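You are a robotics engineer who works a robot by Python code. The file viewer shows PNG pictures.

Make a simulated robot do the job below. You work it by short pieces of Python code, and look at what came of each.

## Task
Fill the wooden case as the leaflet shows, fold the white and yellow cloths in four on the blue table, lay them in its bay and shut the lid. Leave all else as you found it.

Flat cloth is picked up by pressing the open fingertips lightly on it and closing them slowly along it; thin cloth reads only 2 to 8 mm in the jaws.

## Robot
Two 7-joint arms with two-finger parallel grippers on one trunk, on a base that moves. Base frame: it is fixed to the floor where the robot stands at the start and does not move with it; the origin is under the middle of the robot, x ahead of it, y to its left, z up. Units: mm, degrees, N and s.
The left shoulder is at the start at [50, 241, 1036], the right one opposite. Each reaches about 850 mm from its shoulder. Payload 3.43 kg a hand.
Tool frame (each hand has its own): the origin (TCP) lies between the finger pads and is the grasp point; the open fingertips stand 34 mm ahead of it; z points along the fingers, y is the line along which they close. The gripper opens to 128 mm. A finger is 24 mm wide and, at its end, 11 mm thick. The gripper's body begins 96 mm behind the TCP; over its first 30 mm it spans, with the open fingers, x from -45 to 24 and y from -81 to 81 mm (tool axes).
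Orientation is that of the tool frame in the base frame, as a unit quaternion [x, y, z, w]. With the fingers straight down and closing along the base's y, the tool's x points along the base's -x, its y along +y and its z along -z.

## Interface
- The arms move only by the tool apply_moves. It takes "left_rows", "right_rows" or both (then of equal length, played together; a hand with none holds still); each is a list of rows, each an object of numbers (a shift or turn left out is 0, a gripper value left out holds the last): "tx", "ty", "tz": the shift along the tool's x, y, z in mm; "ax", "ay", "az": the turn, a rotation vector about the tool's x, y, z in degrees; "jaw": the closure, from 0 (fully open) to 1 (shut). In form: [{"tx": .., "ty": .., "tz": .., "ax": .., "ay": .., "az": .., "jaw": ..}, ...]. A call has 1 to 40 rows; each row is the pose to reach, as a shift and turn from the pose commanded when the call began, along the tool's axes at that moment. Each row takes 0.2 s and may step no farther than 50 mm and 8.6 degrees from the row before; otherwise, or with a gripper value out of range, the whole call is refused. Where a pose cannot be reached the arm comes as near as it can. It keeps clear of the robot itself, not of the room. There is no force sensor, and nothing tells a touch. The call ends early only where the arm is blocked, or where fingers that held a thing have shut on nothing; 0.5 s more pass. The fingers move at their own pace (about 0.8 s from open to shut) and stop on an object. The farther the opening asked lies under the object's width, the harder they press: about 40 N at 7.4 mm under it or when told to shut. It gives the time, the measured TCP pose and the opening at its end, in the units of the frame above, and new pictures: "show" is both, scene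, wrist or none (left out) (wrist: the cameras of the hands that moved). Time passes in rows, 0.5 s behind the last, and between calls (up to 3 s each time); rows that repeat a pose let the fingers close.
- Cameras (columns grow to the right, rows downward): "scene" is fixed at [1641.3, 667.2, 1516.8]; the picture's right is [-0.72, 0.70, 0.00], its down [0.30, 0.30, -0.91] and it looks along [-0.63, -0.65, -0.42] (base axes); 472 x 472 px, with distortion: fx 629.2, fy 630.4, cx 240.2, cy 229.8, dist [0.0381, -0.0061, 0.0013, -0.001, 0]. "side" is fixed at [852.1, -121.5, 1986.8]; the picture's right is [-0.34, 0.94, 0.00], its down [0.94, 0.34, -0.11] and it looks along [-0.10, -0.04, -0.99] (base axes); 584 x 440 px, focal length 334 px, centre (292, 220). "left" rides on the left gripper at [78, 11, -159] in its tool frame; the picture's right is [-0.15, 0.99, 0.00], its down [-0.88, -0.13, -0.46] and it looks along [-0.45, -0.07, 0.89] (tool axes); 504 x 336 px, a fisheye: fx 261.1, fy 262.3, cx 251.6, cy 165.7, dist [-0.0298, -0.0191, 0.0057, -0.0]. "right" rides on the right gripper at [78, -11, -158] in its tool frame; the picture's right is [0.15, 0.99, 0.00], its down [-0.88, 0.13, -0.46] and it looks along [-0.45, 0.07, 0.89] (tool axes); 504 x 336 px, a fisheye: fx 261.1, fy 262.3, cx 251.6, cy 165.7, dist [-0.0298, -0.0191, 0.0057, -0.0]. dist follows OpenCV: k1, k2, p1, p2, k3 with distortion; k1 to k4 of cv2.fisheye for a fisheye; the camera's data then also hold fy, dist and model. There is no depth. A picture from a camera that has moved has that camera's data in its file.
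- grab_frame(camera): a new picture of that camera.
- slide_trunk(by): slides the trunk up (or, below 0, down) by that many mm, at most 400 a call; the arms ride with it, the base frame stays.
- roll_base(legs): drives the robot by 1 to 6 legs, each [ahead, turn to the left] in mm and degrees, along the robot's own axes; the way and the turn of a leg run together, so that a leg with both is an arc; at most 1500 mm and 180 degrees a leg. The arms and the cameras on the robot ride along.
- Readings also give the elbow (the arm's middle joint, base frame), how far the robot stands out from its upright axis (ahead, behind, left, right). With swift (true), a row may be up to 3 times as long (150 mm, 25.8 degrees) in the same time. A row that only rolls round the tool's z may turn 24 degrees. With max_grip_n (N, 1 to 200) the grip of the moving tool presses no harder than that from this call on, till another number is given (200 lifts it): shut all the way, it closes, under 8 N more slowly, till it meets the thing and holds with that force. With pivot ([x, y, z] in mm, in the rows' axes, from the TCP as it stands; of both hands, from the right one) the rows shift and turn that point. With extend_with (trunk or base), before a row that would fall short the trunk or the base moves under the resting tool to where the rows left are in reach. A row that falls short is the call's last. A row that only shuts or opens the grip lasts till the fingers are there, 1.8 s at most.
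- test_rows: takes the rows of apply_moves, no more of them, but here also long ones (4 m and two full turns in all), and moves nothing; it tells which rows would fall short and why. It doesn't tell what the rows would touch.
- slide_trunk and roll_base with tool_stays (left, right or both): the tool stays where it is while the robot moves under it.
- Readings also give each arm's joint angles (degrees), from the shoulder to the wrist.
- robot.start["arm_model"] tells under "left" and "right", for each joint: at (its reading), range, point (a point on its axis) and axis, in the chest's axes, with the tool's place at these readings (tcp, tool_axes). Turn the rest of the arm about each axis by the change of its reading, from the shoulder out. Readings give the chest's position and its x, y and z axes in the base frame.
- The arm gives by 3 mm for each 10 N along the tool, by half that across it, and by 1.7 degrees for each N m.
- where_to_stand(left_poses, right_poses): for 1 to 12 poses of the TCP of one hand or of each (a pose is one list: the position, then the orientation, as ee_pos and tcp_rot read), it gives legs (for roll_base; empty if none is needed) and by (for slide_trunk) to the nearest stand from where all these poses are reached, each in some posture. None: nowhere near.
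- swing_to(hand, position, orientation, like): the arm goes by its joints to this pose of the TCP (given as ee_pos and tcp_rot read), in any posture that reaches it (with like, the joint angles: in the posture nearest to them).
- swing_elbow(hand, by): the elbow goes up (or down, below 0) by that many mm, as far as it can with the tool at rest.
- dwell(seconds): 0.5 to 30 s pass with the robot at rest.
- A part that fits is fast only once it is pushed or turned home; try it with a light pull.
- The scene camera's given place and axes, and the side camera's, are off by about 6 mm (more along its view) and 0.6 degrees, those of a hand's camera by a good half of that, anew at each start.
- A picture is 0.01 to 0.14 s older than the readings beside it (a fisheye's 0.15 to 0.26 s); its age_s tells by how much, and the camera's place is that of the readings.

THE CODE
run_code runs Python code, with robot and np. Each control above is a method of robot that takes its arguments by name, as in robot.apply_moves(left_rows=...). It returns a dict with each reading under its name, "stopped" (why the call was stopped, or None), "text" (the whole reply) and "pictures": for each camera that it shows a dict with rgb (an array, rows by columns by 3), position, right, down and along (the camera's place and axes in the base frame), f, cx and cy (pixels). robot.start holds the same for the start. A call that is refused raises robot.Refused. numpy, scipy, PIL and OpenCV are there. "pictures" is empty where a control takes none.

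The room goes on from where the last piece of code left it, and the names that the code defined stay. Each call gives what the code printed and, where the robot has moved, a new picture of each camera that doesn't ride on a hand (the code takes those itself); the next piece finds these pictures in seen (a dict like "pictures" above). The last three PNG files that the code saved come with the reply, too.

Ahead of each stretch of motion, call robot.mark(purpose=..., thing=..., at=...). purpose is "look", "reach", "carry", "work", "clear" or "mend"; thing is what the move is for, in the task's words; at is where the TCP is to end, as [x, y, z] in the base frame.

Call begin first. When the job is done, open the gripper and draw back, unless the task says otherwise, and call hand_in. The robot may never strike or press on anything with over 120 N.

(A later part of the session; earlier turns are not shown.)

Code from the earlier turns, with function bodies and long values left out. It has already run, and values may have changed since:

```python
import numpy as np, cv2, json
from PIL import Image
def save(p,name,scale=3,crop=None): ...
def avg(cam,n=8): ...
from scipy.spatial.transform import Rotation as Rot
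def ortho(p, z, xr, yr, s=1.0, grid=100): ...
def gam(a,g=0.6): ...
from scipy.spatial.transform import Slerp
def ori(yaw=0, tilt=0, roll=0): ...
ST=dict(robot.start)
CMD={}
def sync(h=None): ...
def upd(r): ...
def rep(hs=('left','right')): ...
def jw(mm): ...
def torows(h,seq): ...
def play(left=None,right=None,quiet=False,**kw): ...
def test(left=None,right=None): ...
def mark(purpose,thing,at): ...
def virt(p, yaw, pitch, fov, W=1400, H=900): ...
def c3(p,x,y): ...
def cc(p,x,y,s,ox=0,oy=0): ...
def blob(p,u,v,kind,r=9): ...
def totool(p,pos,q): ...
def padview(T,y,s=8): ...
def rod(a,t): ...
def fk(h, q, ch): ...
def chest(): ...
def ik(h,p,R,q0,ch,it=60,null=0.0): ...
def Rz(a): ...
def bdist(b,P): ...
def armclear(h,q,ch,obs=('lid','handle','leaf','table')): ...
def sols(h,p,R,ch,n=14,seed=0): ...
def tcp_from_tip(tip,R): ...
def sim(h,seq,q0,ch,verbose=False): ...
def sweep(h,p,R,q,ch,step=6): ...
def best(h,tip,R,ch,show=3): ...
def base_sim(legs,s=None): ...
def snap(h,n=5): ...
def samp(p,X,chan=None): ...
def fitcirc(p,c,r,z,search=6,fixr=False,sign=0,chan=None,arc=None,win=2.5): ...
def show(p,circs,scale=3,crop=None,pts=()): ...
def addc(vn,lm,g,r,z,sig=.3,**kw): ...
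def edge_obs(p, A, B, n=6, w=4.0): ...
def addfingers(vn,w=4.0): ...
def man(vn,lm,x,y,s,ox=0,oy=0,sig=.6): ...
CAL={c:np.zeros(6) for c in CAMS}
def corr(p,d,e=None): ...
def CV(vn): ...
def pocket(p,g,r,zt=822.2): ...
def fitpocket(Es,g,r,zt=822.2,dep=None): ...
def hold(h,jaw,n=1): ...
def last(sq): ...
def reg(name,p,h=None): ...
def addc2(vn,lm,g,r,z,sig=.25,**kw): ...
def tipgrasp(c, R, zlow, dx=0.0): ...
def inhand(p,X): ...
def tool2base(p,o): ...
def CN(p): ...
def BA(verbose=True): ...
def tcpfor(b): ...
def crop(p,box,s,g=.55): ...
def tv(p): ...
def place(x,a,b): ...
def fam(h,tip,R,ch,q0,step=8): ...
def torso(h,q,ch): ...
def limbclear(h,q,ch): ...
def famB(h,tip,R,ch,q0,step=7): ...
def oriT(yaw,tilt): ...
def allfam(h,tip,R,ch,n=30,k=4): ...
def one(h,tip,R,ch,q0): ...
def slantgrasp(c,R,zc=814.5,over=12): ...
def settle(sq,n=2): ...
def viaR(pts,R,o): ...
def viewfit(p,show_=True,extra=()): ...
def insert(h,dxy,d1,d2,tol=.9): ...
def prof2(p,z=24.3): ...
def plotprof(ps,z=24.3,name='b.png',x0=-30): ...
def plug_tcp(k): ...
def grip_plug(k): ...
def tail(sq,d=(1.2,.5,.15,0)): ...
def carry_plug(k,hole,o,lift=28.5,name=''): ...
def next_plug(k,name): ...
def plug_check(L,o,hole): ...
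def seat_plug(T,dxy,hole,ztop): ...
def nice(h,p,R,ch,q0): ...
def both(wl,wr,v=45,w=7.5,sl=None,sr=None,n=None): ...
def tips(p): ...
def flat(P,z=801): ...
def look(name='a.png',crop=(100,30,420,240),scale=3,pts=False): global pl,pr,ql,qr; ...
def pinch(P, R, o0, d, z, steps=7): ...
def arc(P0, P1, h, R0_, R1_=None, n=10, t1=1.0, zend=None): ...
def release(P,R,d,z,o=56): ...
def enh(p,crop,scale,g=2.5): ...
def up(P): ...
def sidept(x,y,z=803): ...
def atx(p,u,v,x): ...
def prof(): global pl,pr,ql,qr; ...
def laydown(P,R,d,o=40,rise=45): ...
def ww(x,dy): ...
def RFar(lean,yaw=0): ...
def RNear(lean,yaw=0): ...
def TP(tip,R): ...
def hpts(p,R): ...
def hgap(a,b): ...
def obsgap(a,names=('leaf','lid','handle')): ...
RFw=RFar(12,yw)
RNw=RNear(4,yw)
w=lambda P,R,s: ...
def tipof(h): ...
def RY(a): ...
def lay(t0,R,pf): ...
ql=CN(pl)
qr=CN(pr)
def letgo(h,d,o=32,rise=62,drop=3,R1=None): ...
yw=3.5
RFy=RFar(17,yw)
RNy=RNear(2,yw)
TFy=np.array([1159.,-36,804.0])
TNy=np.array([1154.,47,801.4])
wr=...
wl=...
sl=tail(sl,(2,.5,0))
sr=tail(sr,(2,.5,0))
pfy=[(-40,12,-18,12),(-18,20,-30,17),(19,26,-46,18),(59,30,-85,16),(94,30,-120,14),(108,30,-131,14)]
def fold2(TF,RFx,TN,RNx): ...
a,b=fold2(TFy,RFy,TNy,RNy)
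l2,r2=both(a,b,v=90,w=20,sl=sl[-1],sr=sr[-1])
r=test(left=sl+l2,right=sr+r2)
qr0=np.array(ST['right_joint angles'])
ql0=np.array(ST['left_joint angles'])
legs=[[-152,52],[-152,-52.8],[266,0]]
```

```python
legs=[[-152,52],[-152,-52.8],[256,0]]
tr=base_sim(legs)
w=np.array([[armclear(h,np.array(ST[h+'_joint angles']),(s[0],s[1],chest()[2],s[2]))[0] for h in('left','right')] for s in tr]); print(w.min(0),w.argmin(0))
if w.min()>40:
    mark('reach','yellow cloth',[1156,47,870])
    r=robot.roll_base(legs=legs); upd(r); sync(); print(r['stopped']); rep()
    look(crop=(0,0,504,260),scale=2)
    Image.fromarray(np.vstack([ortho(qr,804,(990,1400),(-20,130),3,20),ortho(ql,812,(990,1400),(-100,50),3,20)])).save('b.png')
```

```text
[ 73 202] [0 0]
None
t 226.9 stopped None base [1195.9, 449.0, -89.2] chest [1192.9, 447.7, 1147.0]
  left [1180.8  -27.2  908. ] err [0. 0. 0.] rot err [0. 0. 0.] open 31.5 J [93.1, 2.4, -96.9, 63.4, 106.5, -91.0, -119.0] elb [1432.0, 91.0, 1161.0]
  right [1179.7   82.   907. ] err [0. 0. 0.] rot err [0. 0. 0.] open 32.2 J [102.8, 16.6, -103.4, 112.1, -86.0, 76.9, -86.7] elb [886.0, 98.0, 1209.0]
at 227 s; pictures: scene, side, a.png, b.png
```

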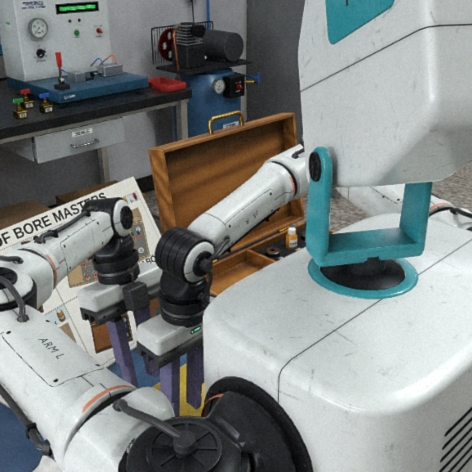

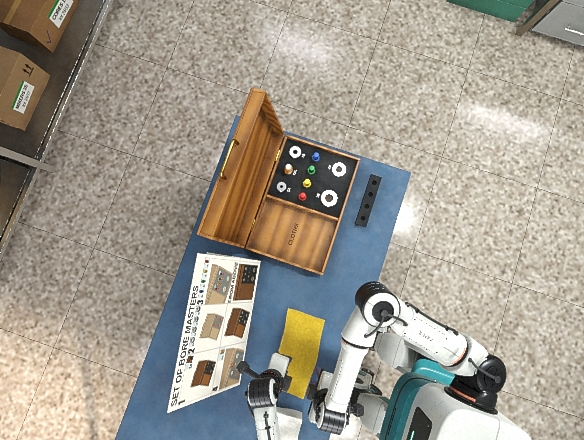

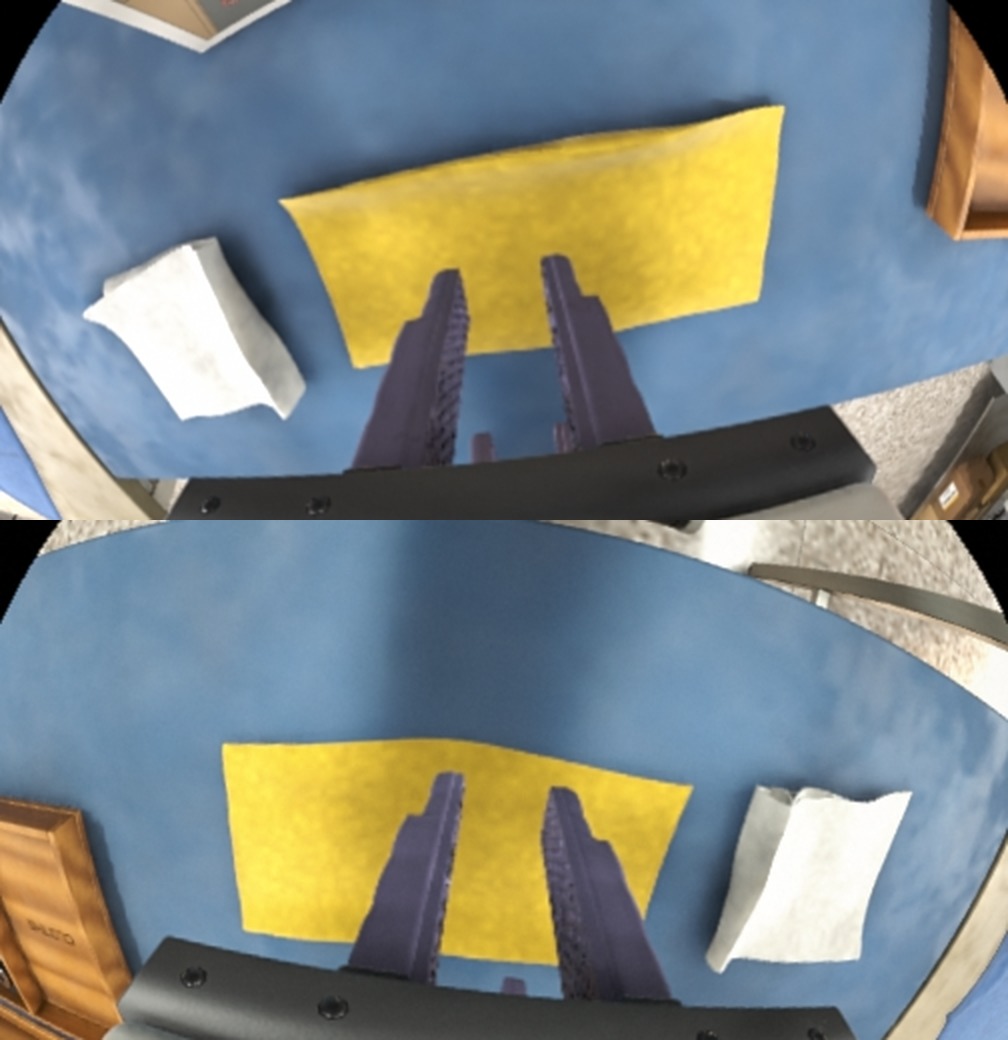

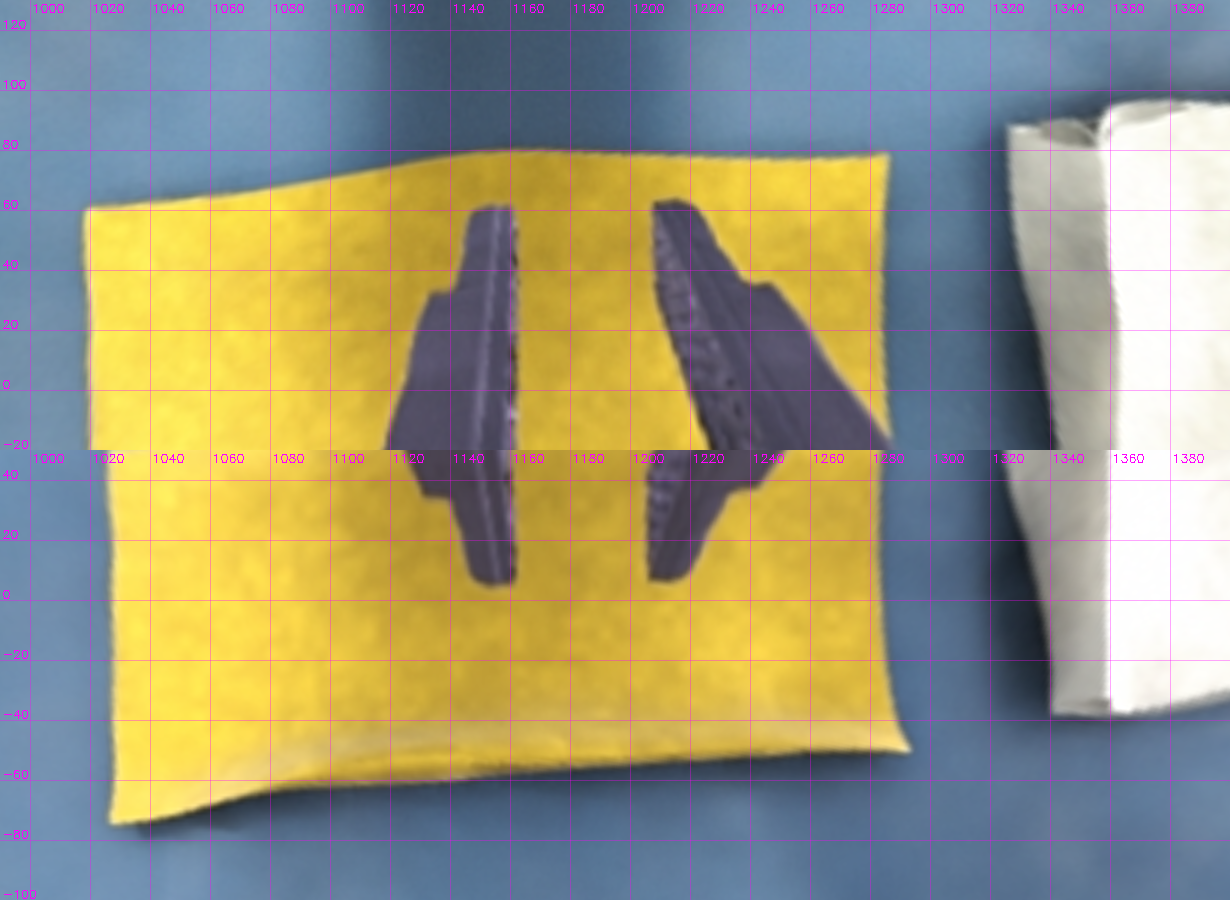

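```python
yw=3.5
RFy=RFar(12,yw); RNy=RNear(7,yw)
TFy=np.array([1159.5,-44,802.6]); TNy=np.array([1154.,47,801.8])
wl=[(TP(TFy+[2,19,30],RFy),RFy,jw(47)),(TP(TFy+[-.5,12,11],RFy),RFy,jw(47)),(TP(TFy+[0,1,3.5],RFy),RFy,jw(47)),(TP(TFy,RFy),RFy,jw(47))]
wr=[(TP(TNy+[3,19,30],RNy),RNy,jw(47)),(TP(TNy+[-.5,9,13],RNy),RNy,jw(47)),(TP(TNy+[0,.5,5.5],RNy),RNy,jw(47)),(TP(TNy,RNy),RNy,jw(47))]
sl,sr=both(wl,wr,v=15); sl=tail(sl,(.8,0)); sr=tail(sr,(.8,0))
print(len(sl),[round(hgap(a,b)) for a,b in zip(sl,sr)],[round(obsgap(a)) for a in sl])
r=test(left=sl,right=sr)
if 'every row' in r['text']:
    mark('reach','yellow cloth',sr[-1][0])
    play(left=sl,right=sr)
    look(crop=(60,30,440,230),scale=3)
```

```text
8 [47, 47, 46, 45, 43, 44, 45, 45] [90, 91, 90, 88, 84, 73, 71, 71]
every row is in reach
t 228.8 stopped None base [1195.9, 448.6, -89.2] chest [1193.0, 448.3, 1147.2]
  left [1159.5  -51.1  838. ] err [-0.4 -0.   2.1] rot err [ 0.3 -0.1 -0.3] open 46.7 J [84.8, -6.6, -98.8, 46.1, 101.9, -87.7, -125.7] elb [1384.0, 96.0, 1117.0]
  right [1154.    50.8  837.6] err [ 0.3 -0.3  2.1] rot err [-0.1 -0.2 -0.3] open 47.4 J [96.1, 19.9, -110.8, 110.6, -98.6, 70.1, -90.1] elb [869.0, 96.0, 1172.0]
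at 229 s; pictures: scene, side, a.png
```

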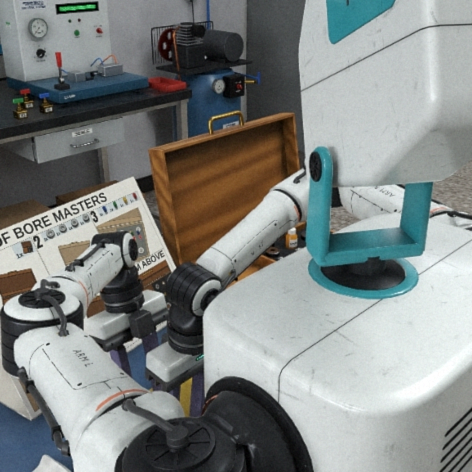

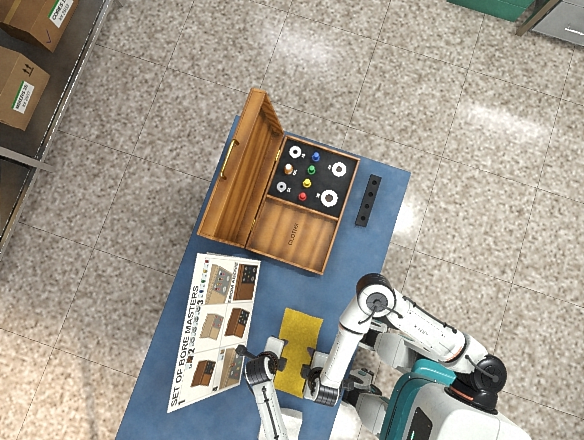

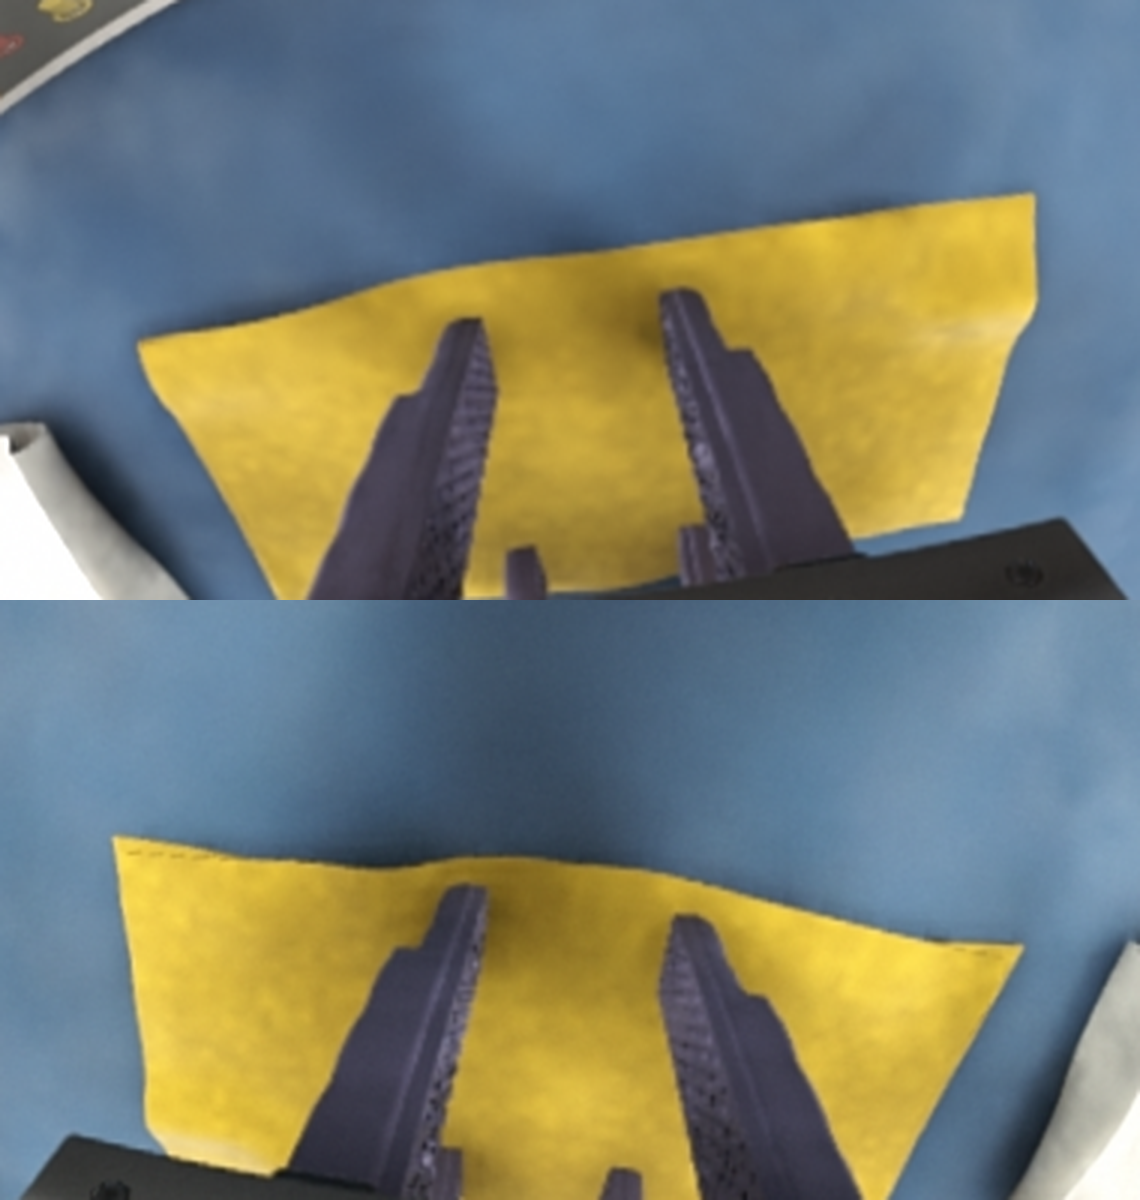

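```python
PF=TP(TFy,RFy); PN=TP(TNy,RNy)
mark('work','yellow cloth',PN)
play(left=pinch(PF,RFy,47,(0,0),PF[2]-.1,steps=8),right=pinch(PN,RNy,47,(0,0),PN[2]-.1,steps=8))
look(crop=(60,30,440,230),scale=3)
```

```text
t 238.5 stopped None base [1195.9, 448.5, -89.2] chest [1192.9, 448.0, 1147.0]
  left [1159.1  -50.9  838.2] err [-0.8  0.2  2.4] rot err [-0.1  0.2 -0.2] open 2.3 J [84.9, -6.1, -98.5, 47.1, 101.7, -87.3, -125.0] elb [1386.0, 95.0, 1117.0]
  right [1153.9   50.2  837.7] err [ 0.2 -0.9  2.3] rot err [-0.1 -0.2  0. ] open 5.3 J [96.1, 19.9, -110.7, 110.5, -98.5, 70.2, -90.5] elb [868.0, 96.0, 1172.0]
at 239 s; pictures: scene, side, a.png
```

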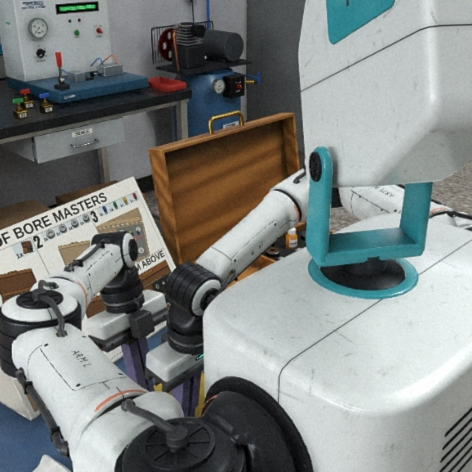

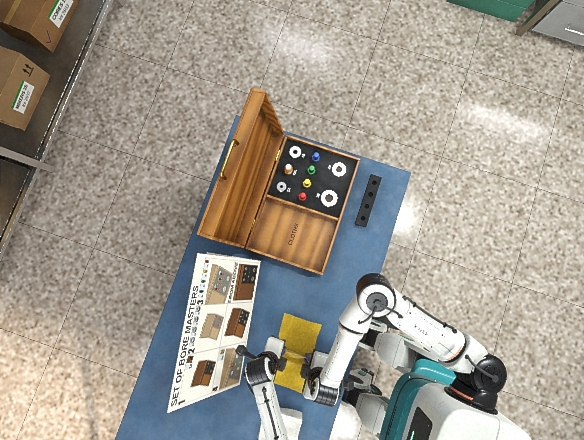

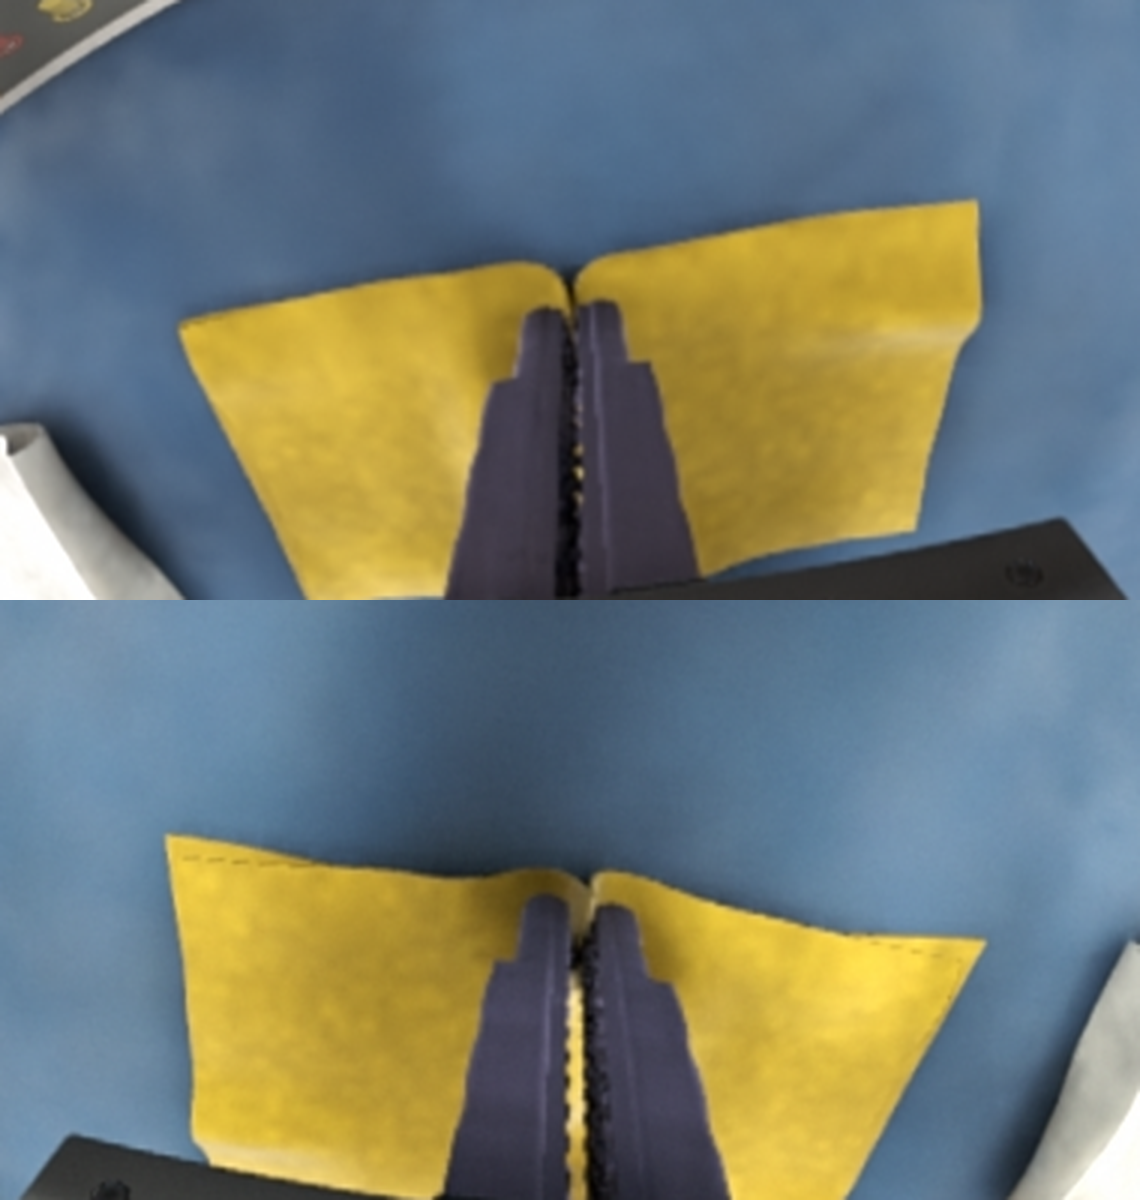

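```python
tl0=TFy+[0,0,2.2]; tr0=TNy+[0,0,2.2]
pf=[(-2,1,55,2),(-14,8,118,7),(-34,18,143,11)]
sl,sr=both(lay(tl0,RFy,pf),lay(tr0,RNy,pf),v=30); sl=tail(sl,(-.5,-.1,0)); sr=tail(sr,(-.5,-.1,0))
pf2=[(-44,24,125,15),(-22,28,113,18),(15,30,97,18),(55,30,58,16),(90,30,23,14),(104,30,12,14)]
l2,r2=both(lay(tl0,RFy,pf2),lay(tr0,RNy,pf2),v=22,sl=sl[-1],sr=sr[-1]); l2=tail(l2,(1,.3,0)); r2=tail(r2,(1,.3,0))
print([round(obsgap(a)) for a in sl+l2])
r=test(left=sl+l2,right=sr+r2)
if 'every row' in r['text']:
    mark('work','yellow cloth',sr[-1][0])
    play(left=sl,right=sr)
    pl=snap('left',8); pr=snap('right',8); ql=CN(pl); qr=CN(pr)
    Image.fromarray(np.hstack([show(ql,[],scale=7,crop=(200,50,305,170)),show(qr,[],scale=7,crop=(200,50,305,170))])).save('a.png')
```

```text
[70, 71, 71, 76, 84, 96, 102, 102, 102, 103, 101, 95, 91, 86, 84, 81, 80, 79, 78, 78, 78, 78]
every row is in reach
t 240.8 stopped None base [1195.9, 448.5, -89.2] chest [1192.9, 447.4, 1146.5]
  left [1132.3  -32.7  980.3] err [ 0.   0.4 -0.1] rot err [-0.1 -0.1 -0.1] open 2.3 J [96.8, 0.8, -89.4, 59.7, 111.7, -90.4, -118.7] elb [1423.0, 92.0, 1184.0]
  right [1125.9   69.   980.2] err [-0.3 -0.1  0. ] rot err [-0.2 -0.2  0. ] open 5.3 J [113.2, 19.4, -101.1, 112.7, -77.9, 89.5, -93.4] elb [872.0, 117.0, 1261.0]
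at 242 s; pictures: scene, side, a.png
```

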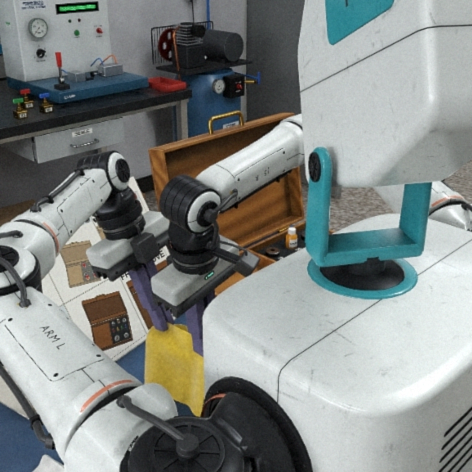

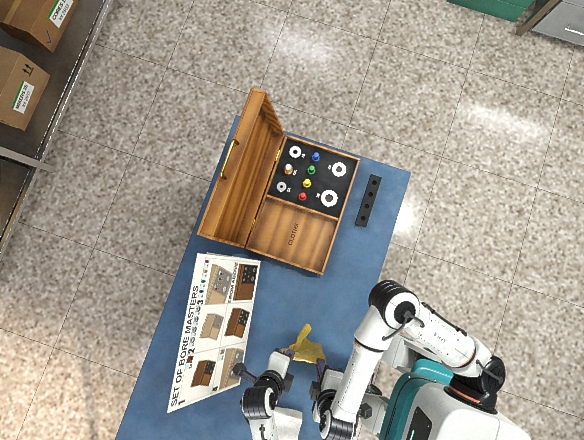

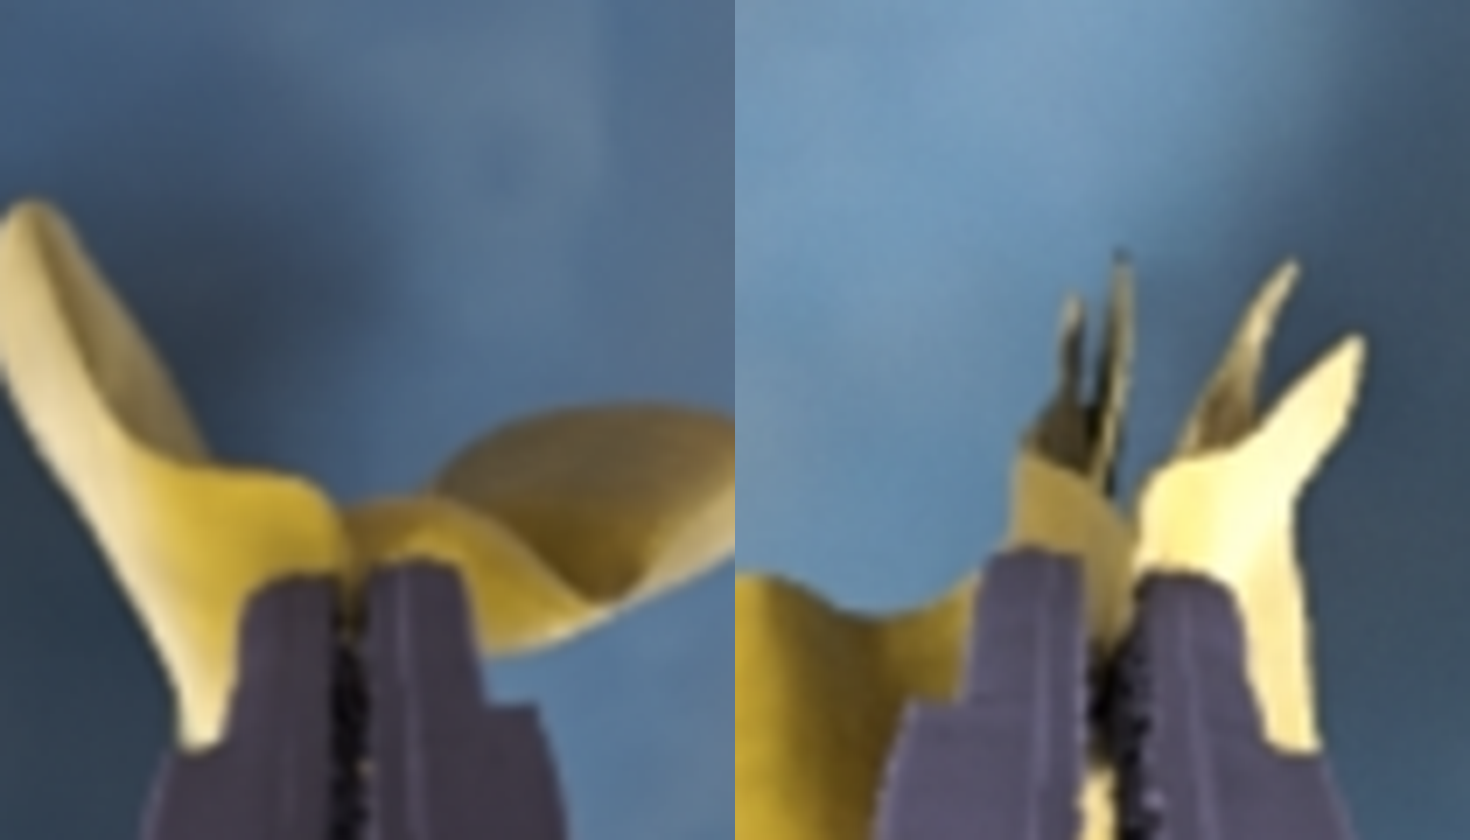

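```python
SC=avg('scene',8); S=avg('side',8); sd=corr(S,CAL['side']); sc=corr(SC,CAL['scene'])
a=np.array(Image.fromarray(SC['rgb'][290:440,120:240]).resize((720,900),Image.LANCZOS)); b=np.array(Image.fromarray(S['rgb'][305:395,270:350]).resize((800,900),Image.LANCZOS))
Image.fromarray(np.hstack([a,b])).save('b.png')
Image.fromarray(np.vstack([show(ql,[],scale=5,crop=(170,60,350,170)),show(qr,[],scale=5,crop=(160,70,340,180))])).save('a.png')
```

```text
at 242 s; pictures: b.png, a.png
```

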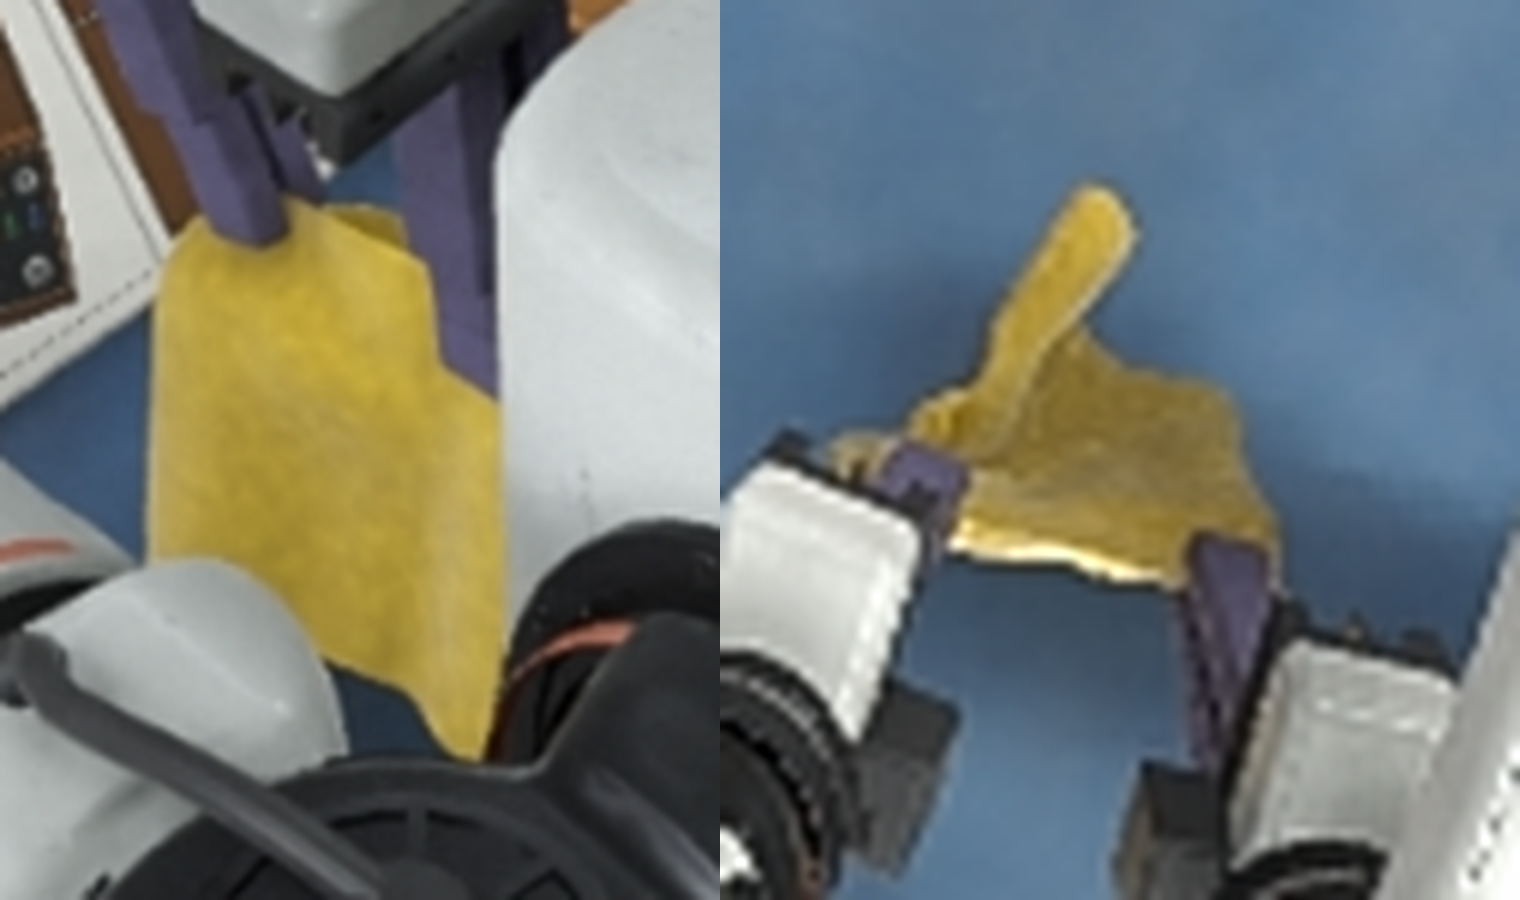

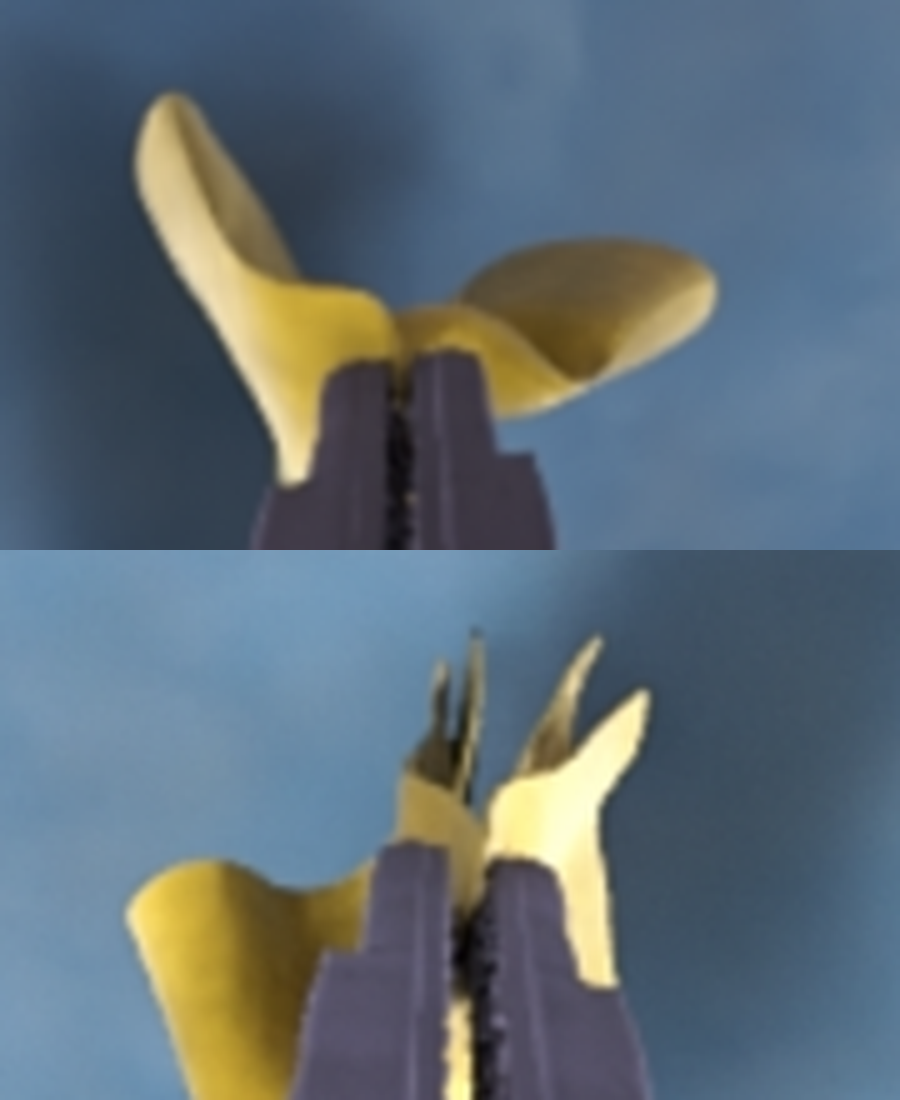

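```python
mark('work','yellow cloth',r2[-1][0])
play(left=l2,right=r2)
look(crop=(60,30,440,230),scale=3)
Image.fromarray(np.vstack([ortho(qr,806,(1100,1360),(20,130),4,20),ortho(ql,806,(1100,1360),(-80,30),4,20)])).save('c.png')
save(avg('side',6),'b.png',8,(260,320,370,430))
```

```text
t 245.6 stopped None base [1195.9, 448.5, -89.2] chest [1192.9, 447.4, 1146.4]
  left [1272.   -21.   849.3] err [0.  0.1 0.3] rot err [ 0.2  0.1 -0.2] open 2.3 J [84.0, 26.8, -94.5, 81.4, 104.7, -78.0, -127.2] elb [1561.0, 118.0, 1115.0]
  right [1266.    80.9  848.8] err [ 0.1 -0.2 -0. ] rot err [ 0.1 -0.  -0. ] open 5.1 J [97.9, -11.9, -110.0, 86.8, -85.9, 83.3, -86.6] elb [1039.0, 98.0, 1181.0]
at 246 s; pictures: scene, side, a.png, c.png, b.png
```

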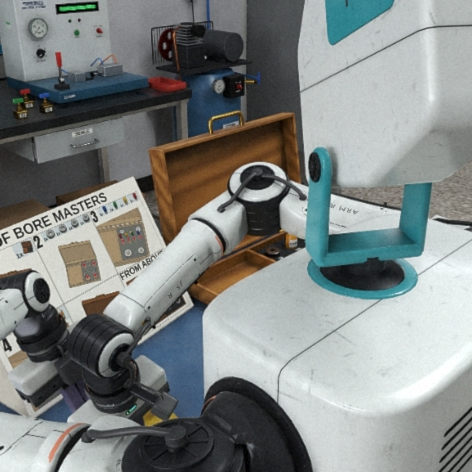

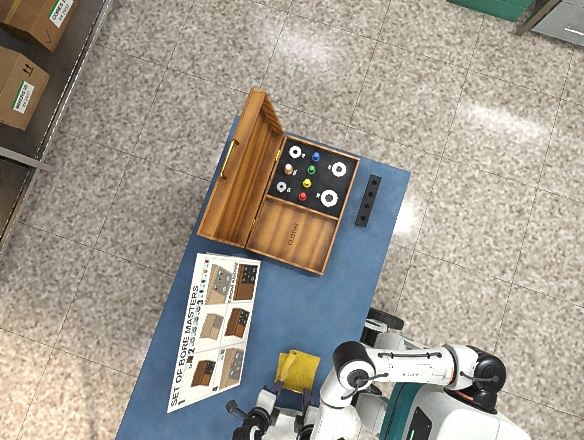

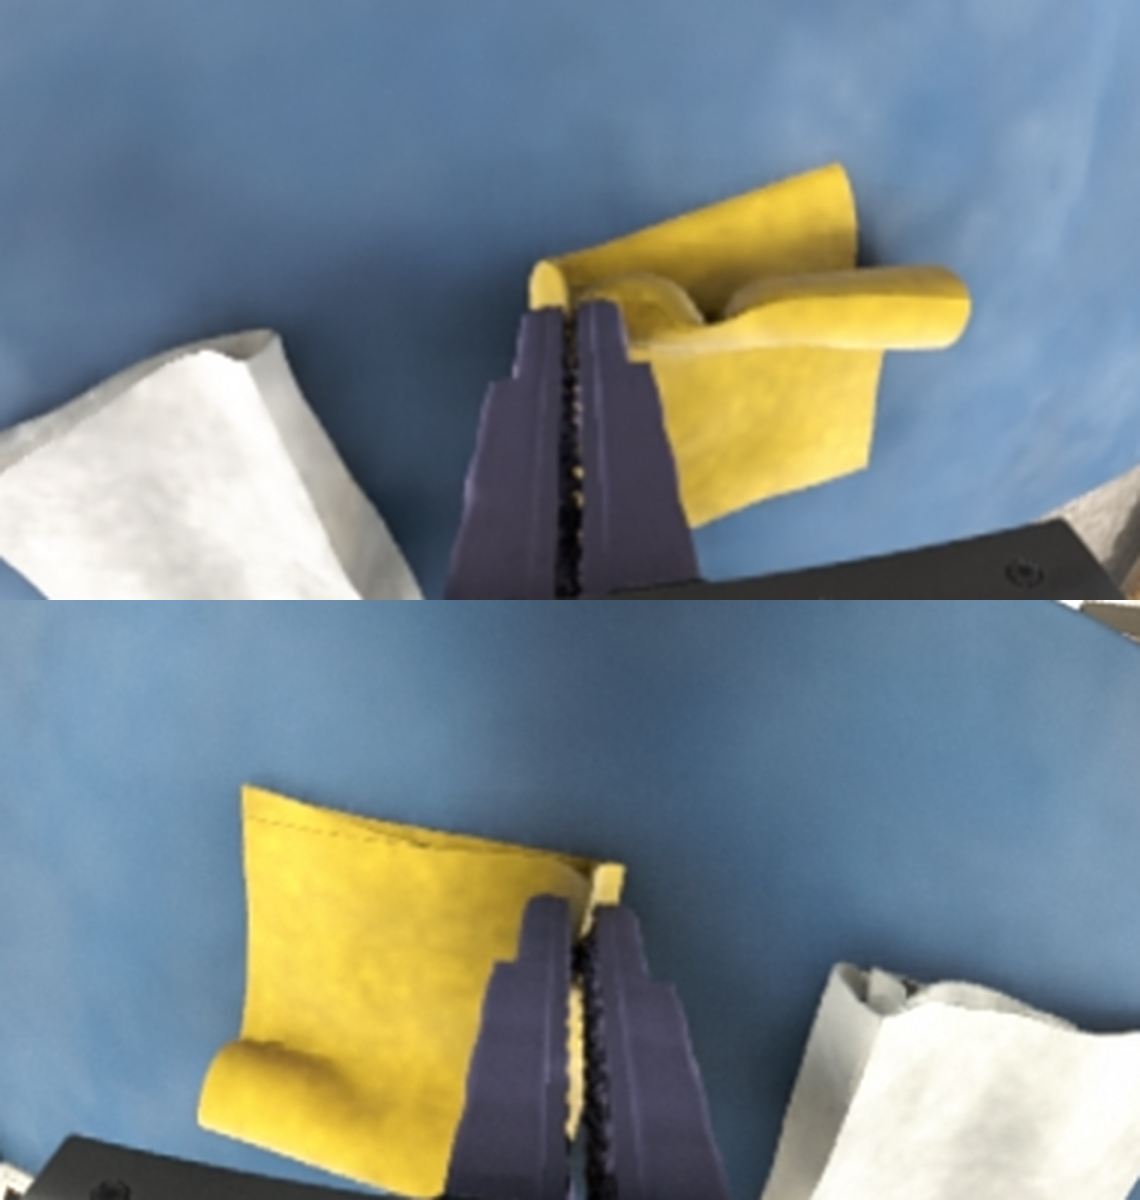

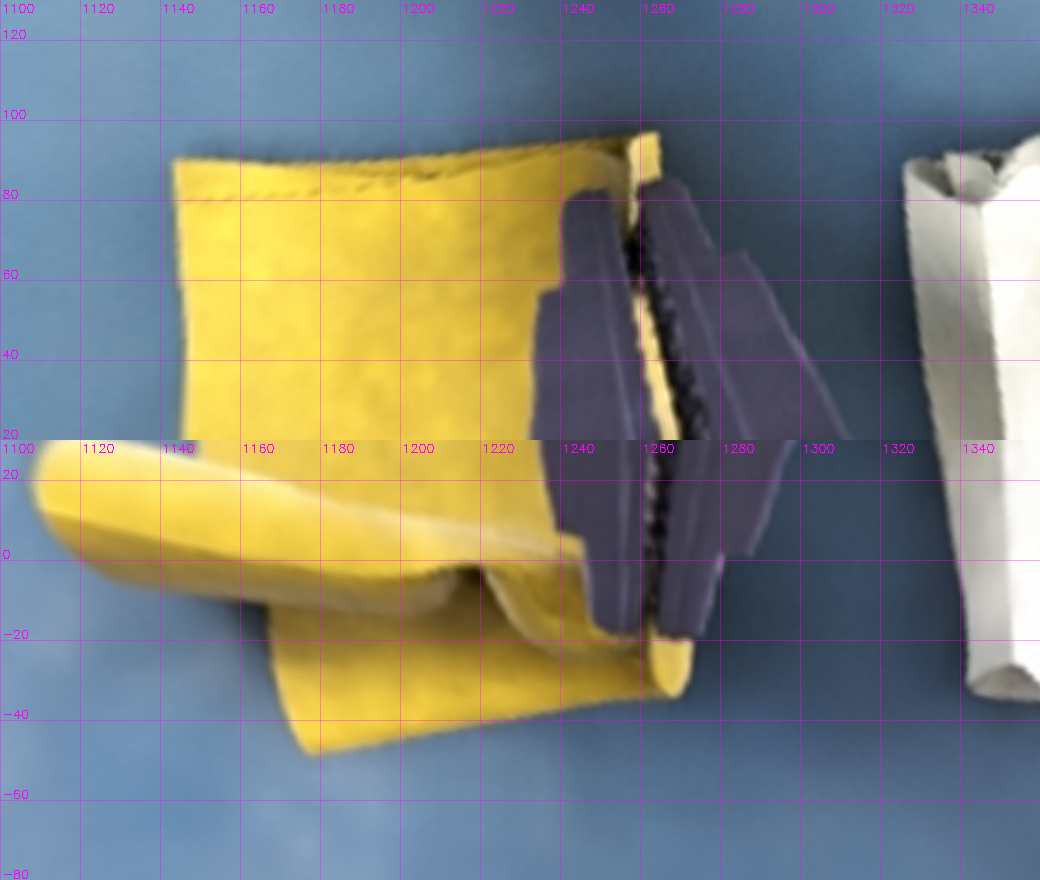

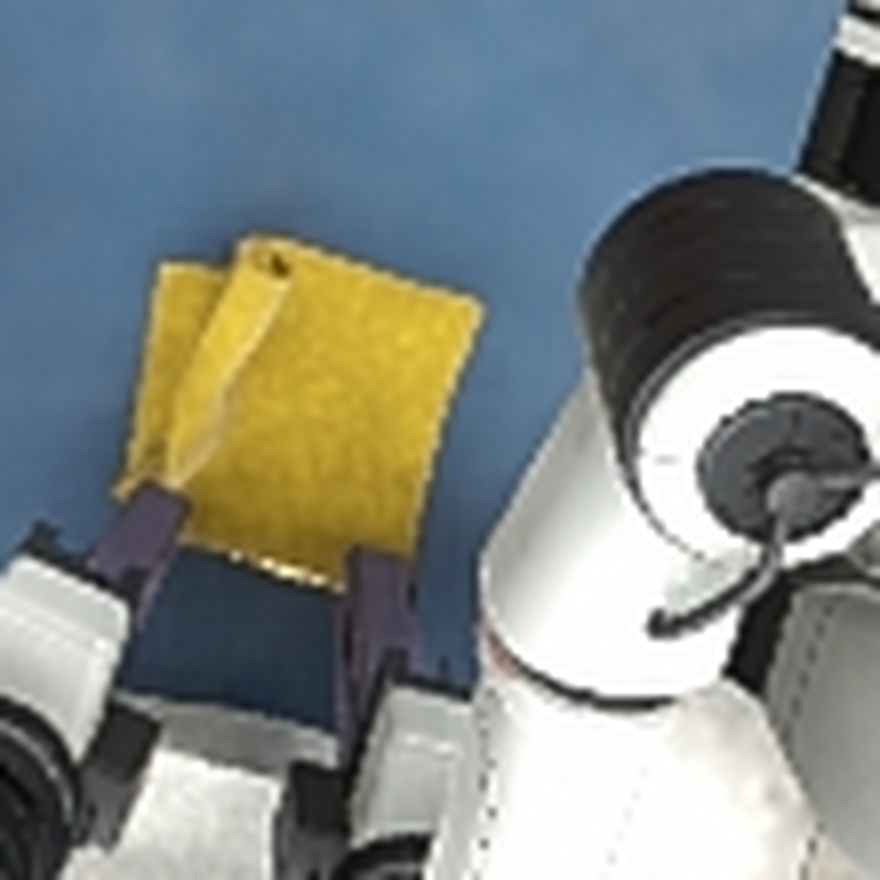

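```python
P,R=CMD['left']
sl=[(P+[1,0,-2],R,1.0),(P+[6,0,-1],R,jw(16)),(P+[14,0,3],R,jw(30)),(P+[18,-2,16],R,jw(30)),(P+[18,-3,40],R,jw(30)),(P+[16,-3,56],R,jw(30)),(P+[16,-3,57.5],R,jw(30)),(P+[16,-3,58],R,jw(30))]
print([round(hgap(a,(CMD['right'][0],CMD['right'][1]))) for a in sl],[round(obsgap(a)) for a in sl])
r=test(left=sl)
if 'every row' in r['text']:
    mark('clear','yellow cloth',sl[-1][0])
    play(left=sl)
    look(crop=(60,30,440,230),scale=3)
    save(avg('side',6),'b.png',8,(260,320,370,430))
```

```text
[45, 46, 47, 51, 55, 54, 54, 54] [78, 77, 77, 75, 74, 74, 74, 74]
every row is in reach
t 247.2 stopped None base [1195.9, 448.5, -89.2] chest [1192.9, 447.3, 1144.9]
  left [1287.8  -24.4  907.1] err [-0.2 -0.3  0.1] rot err [ 0.  -0.2  0.2] open 30.4 J [89.9, 29.5, -92.4, 83.4, 108.6, -83.4, -126.2] elb [1574.0, 123.0, 1143.0]
at 247 s; pictures: scene, side, a.png, b.png
```

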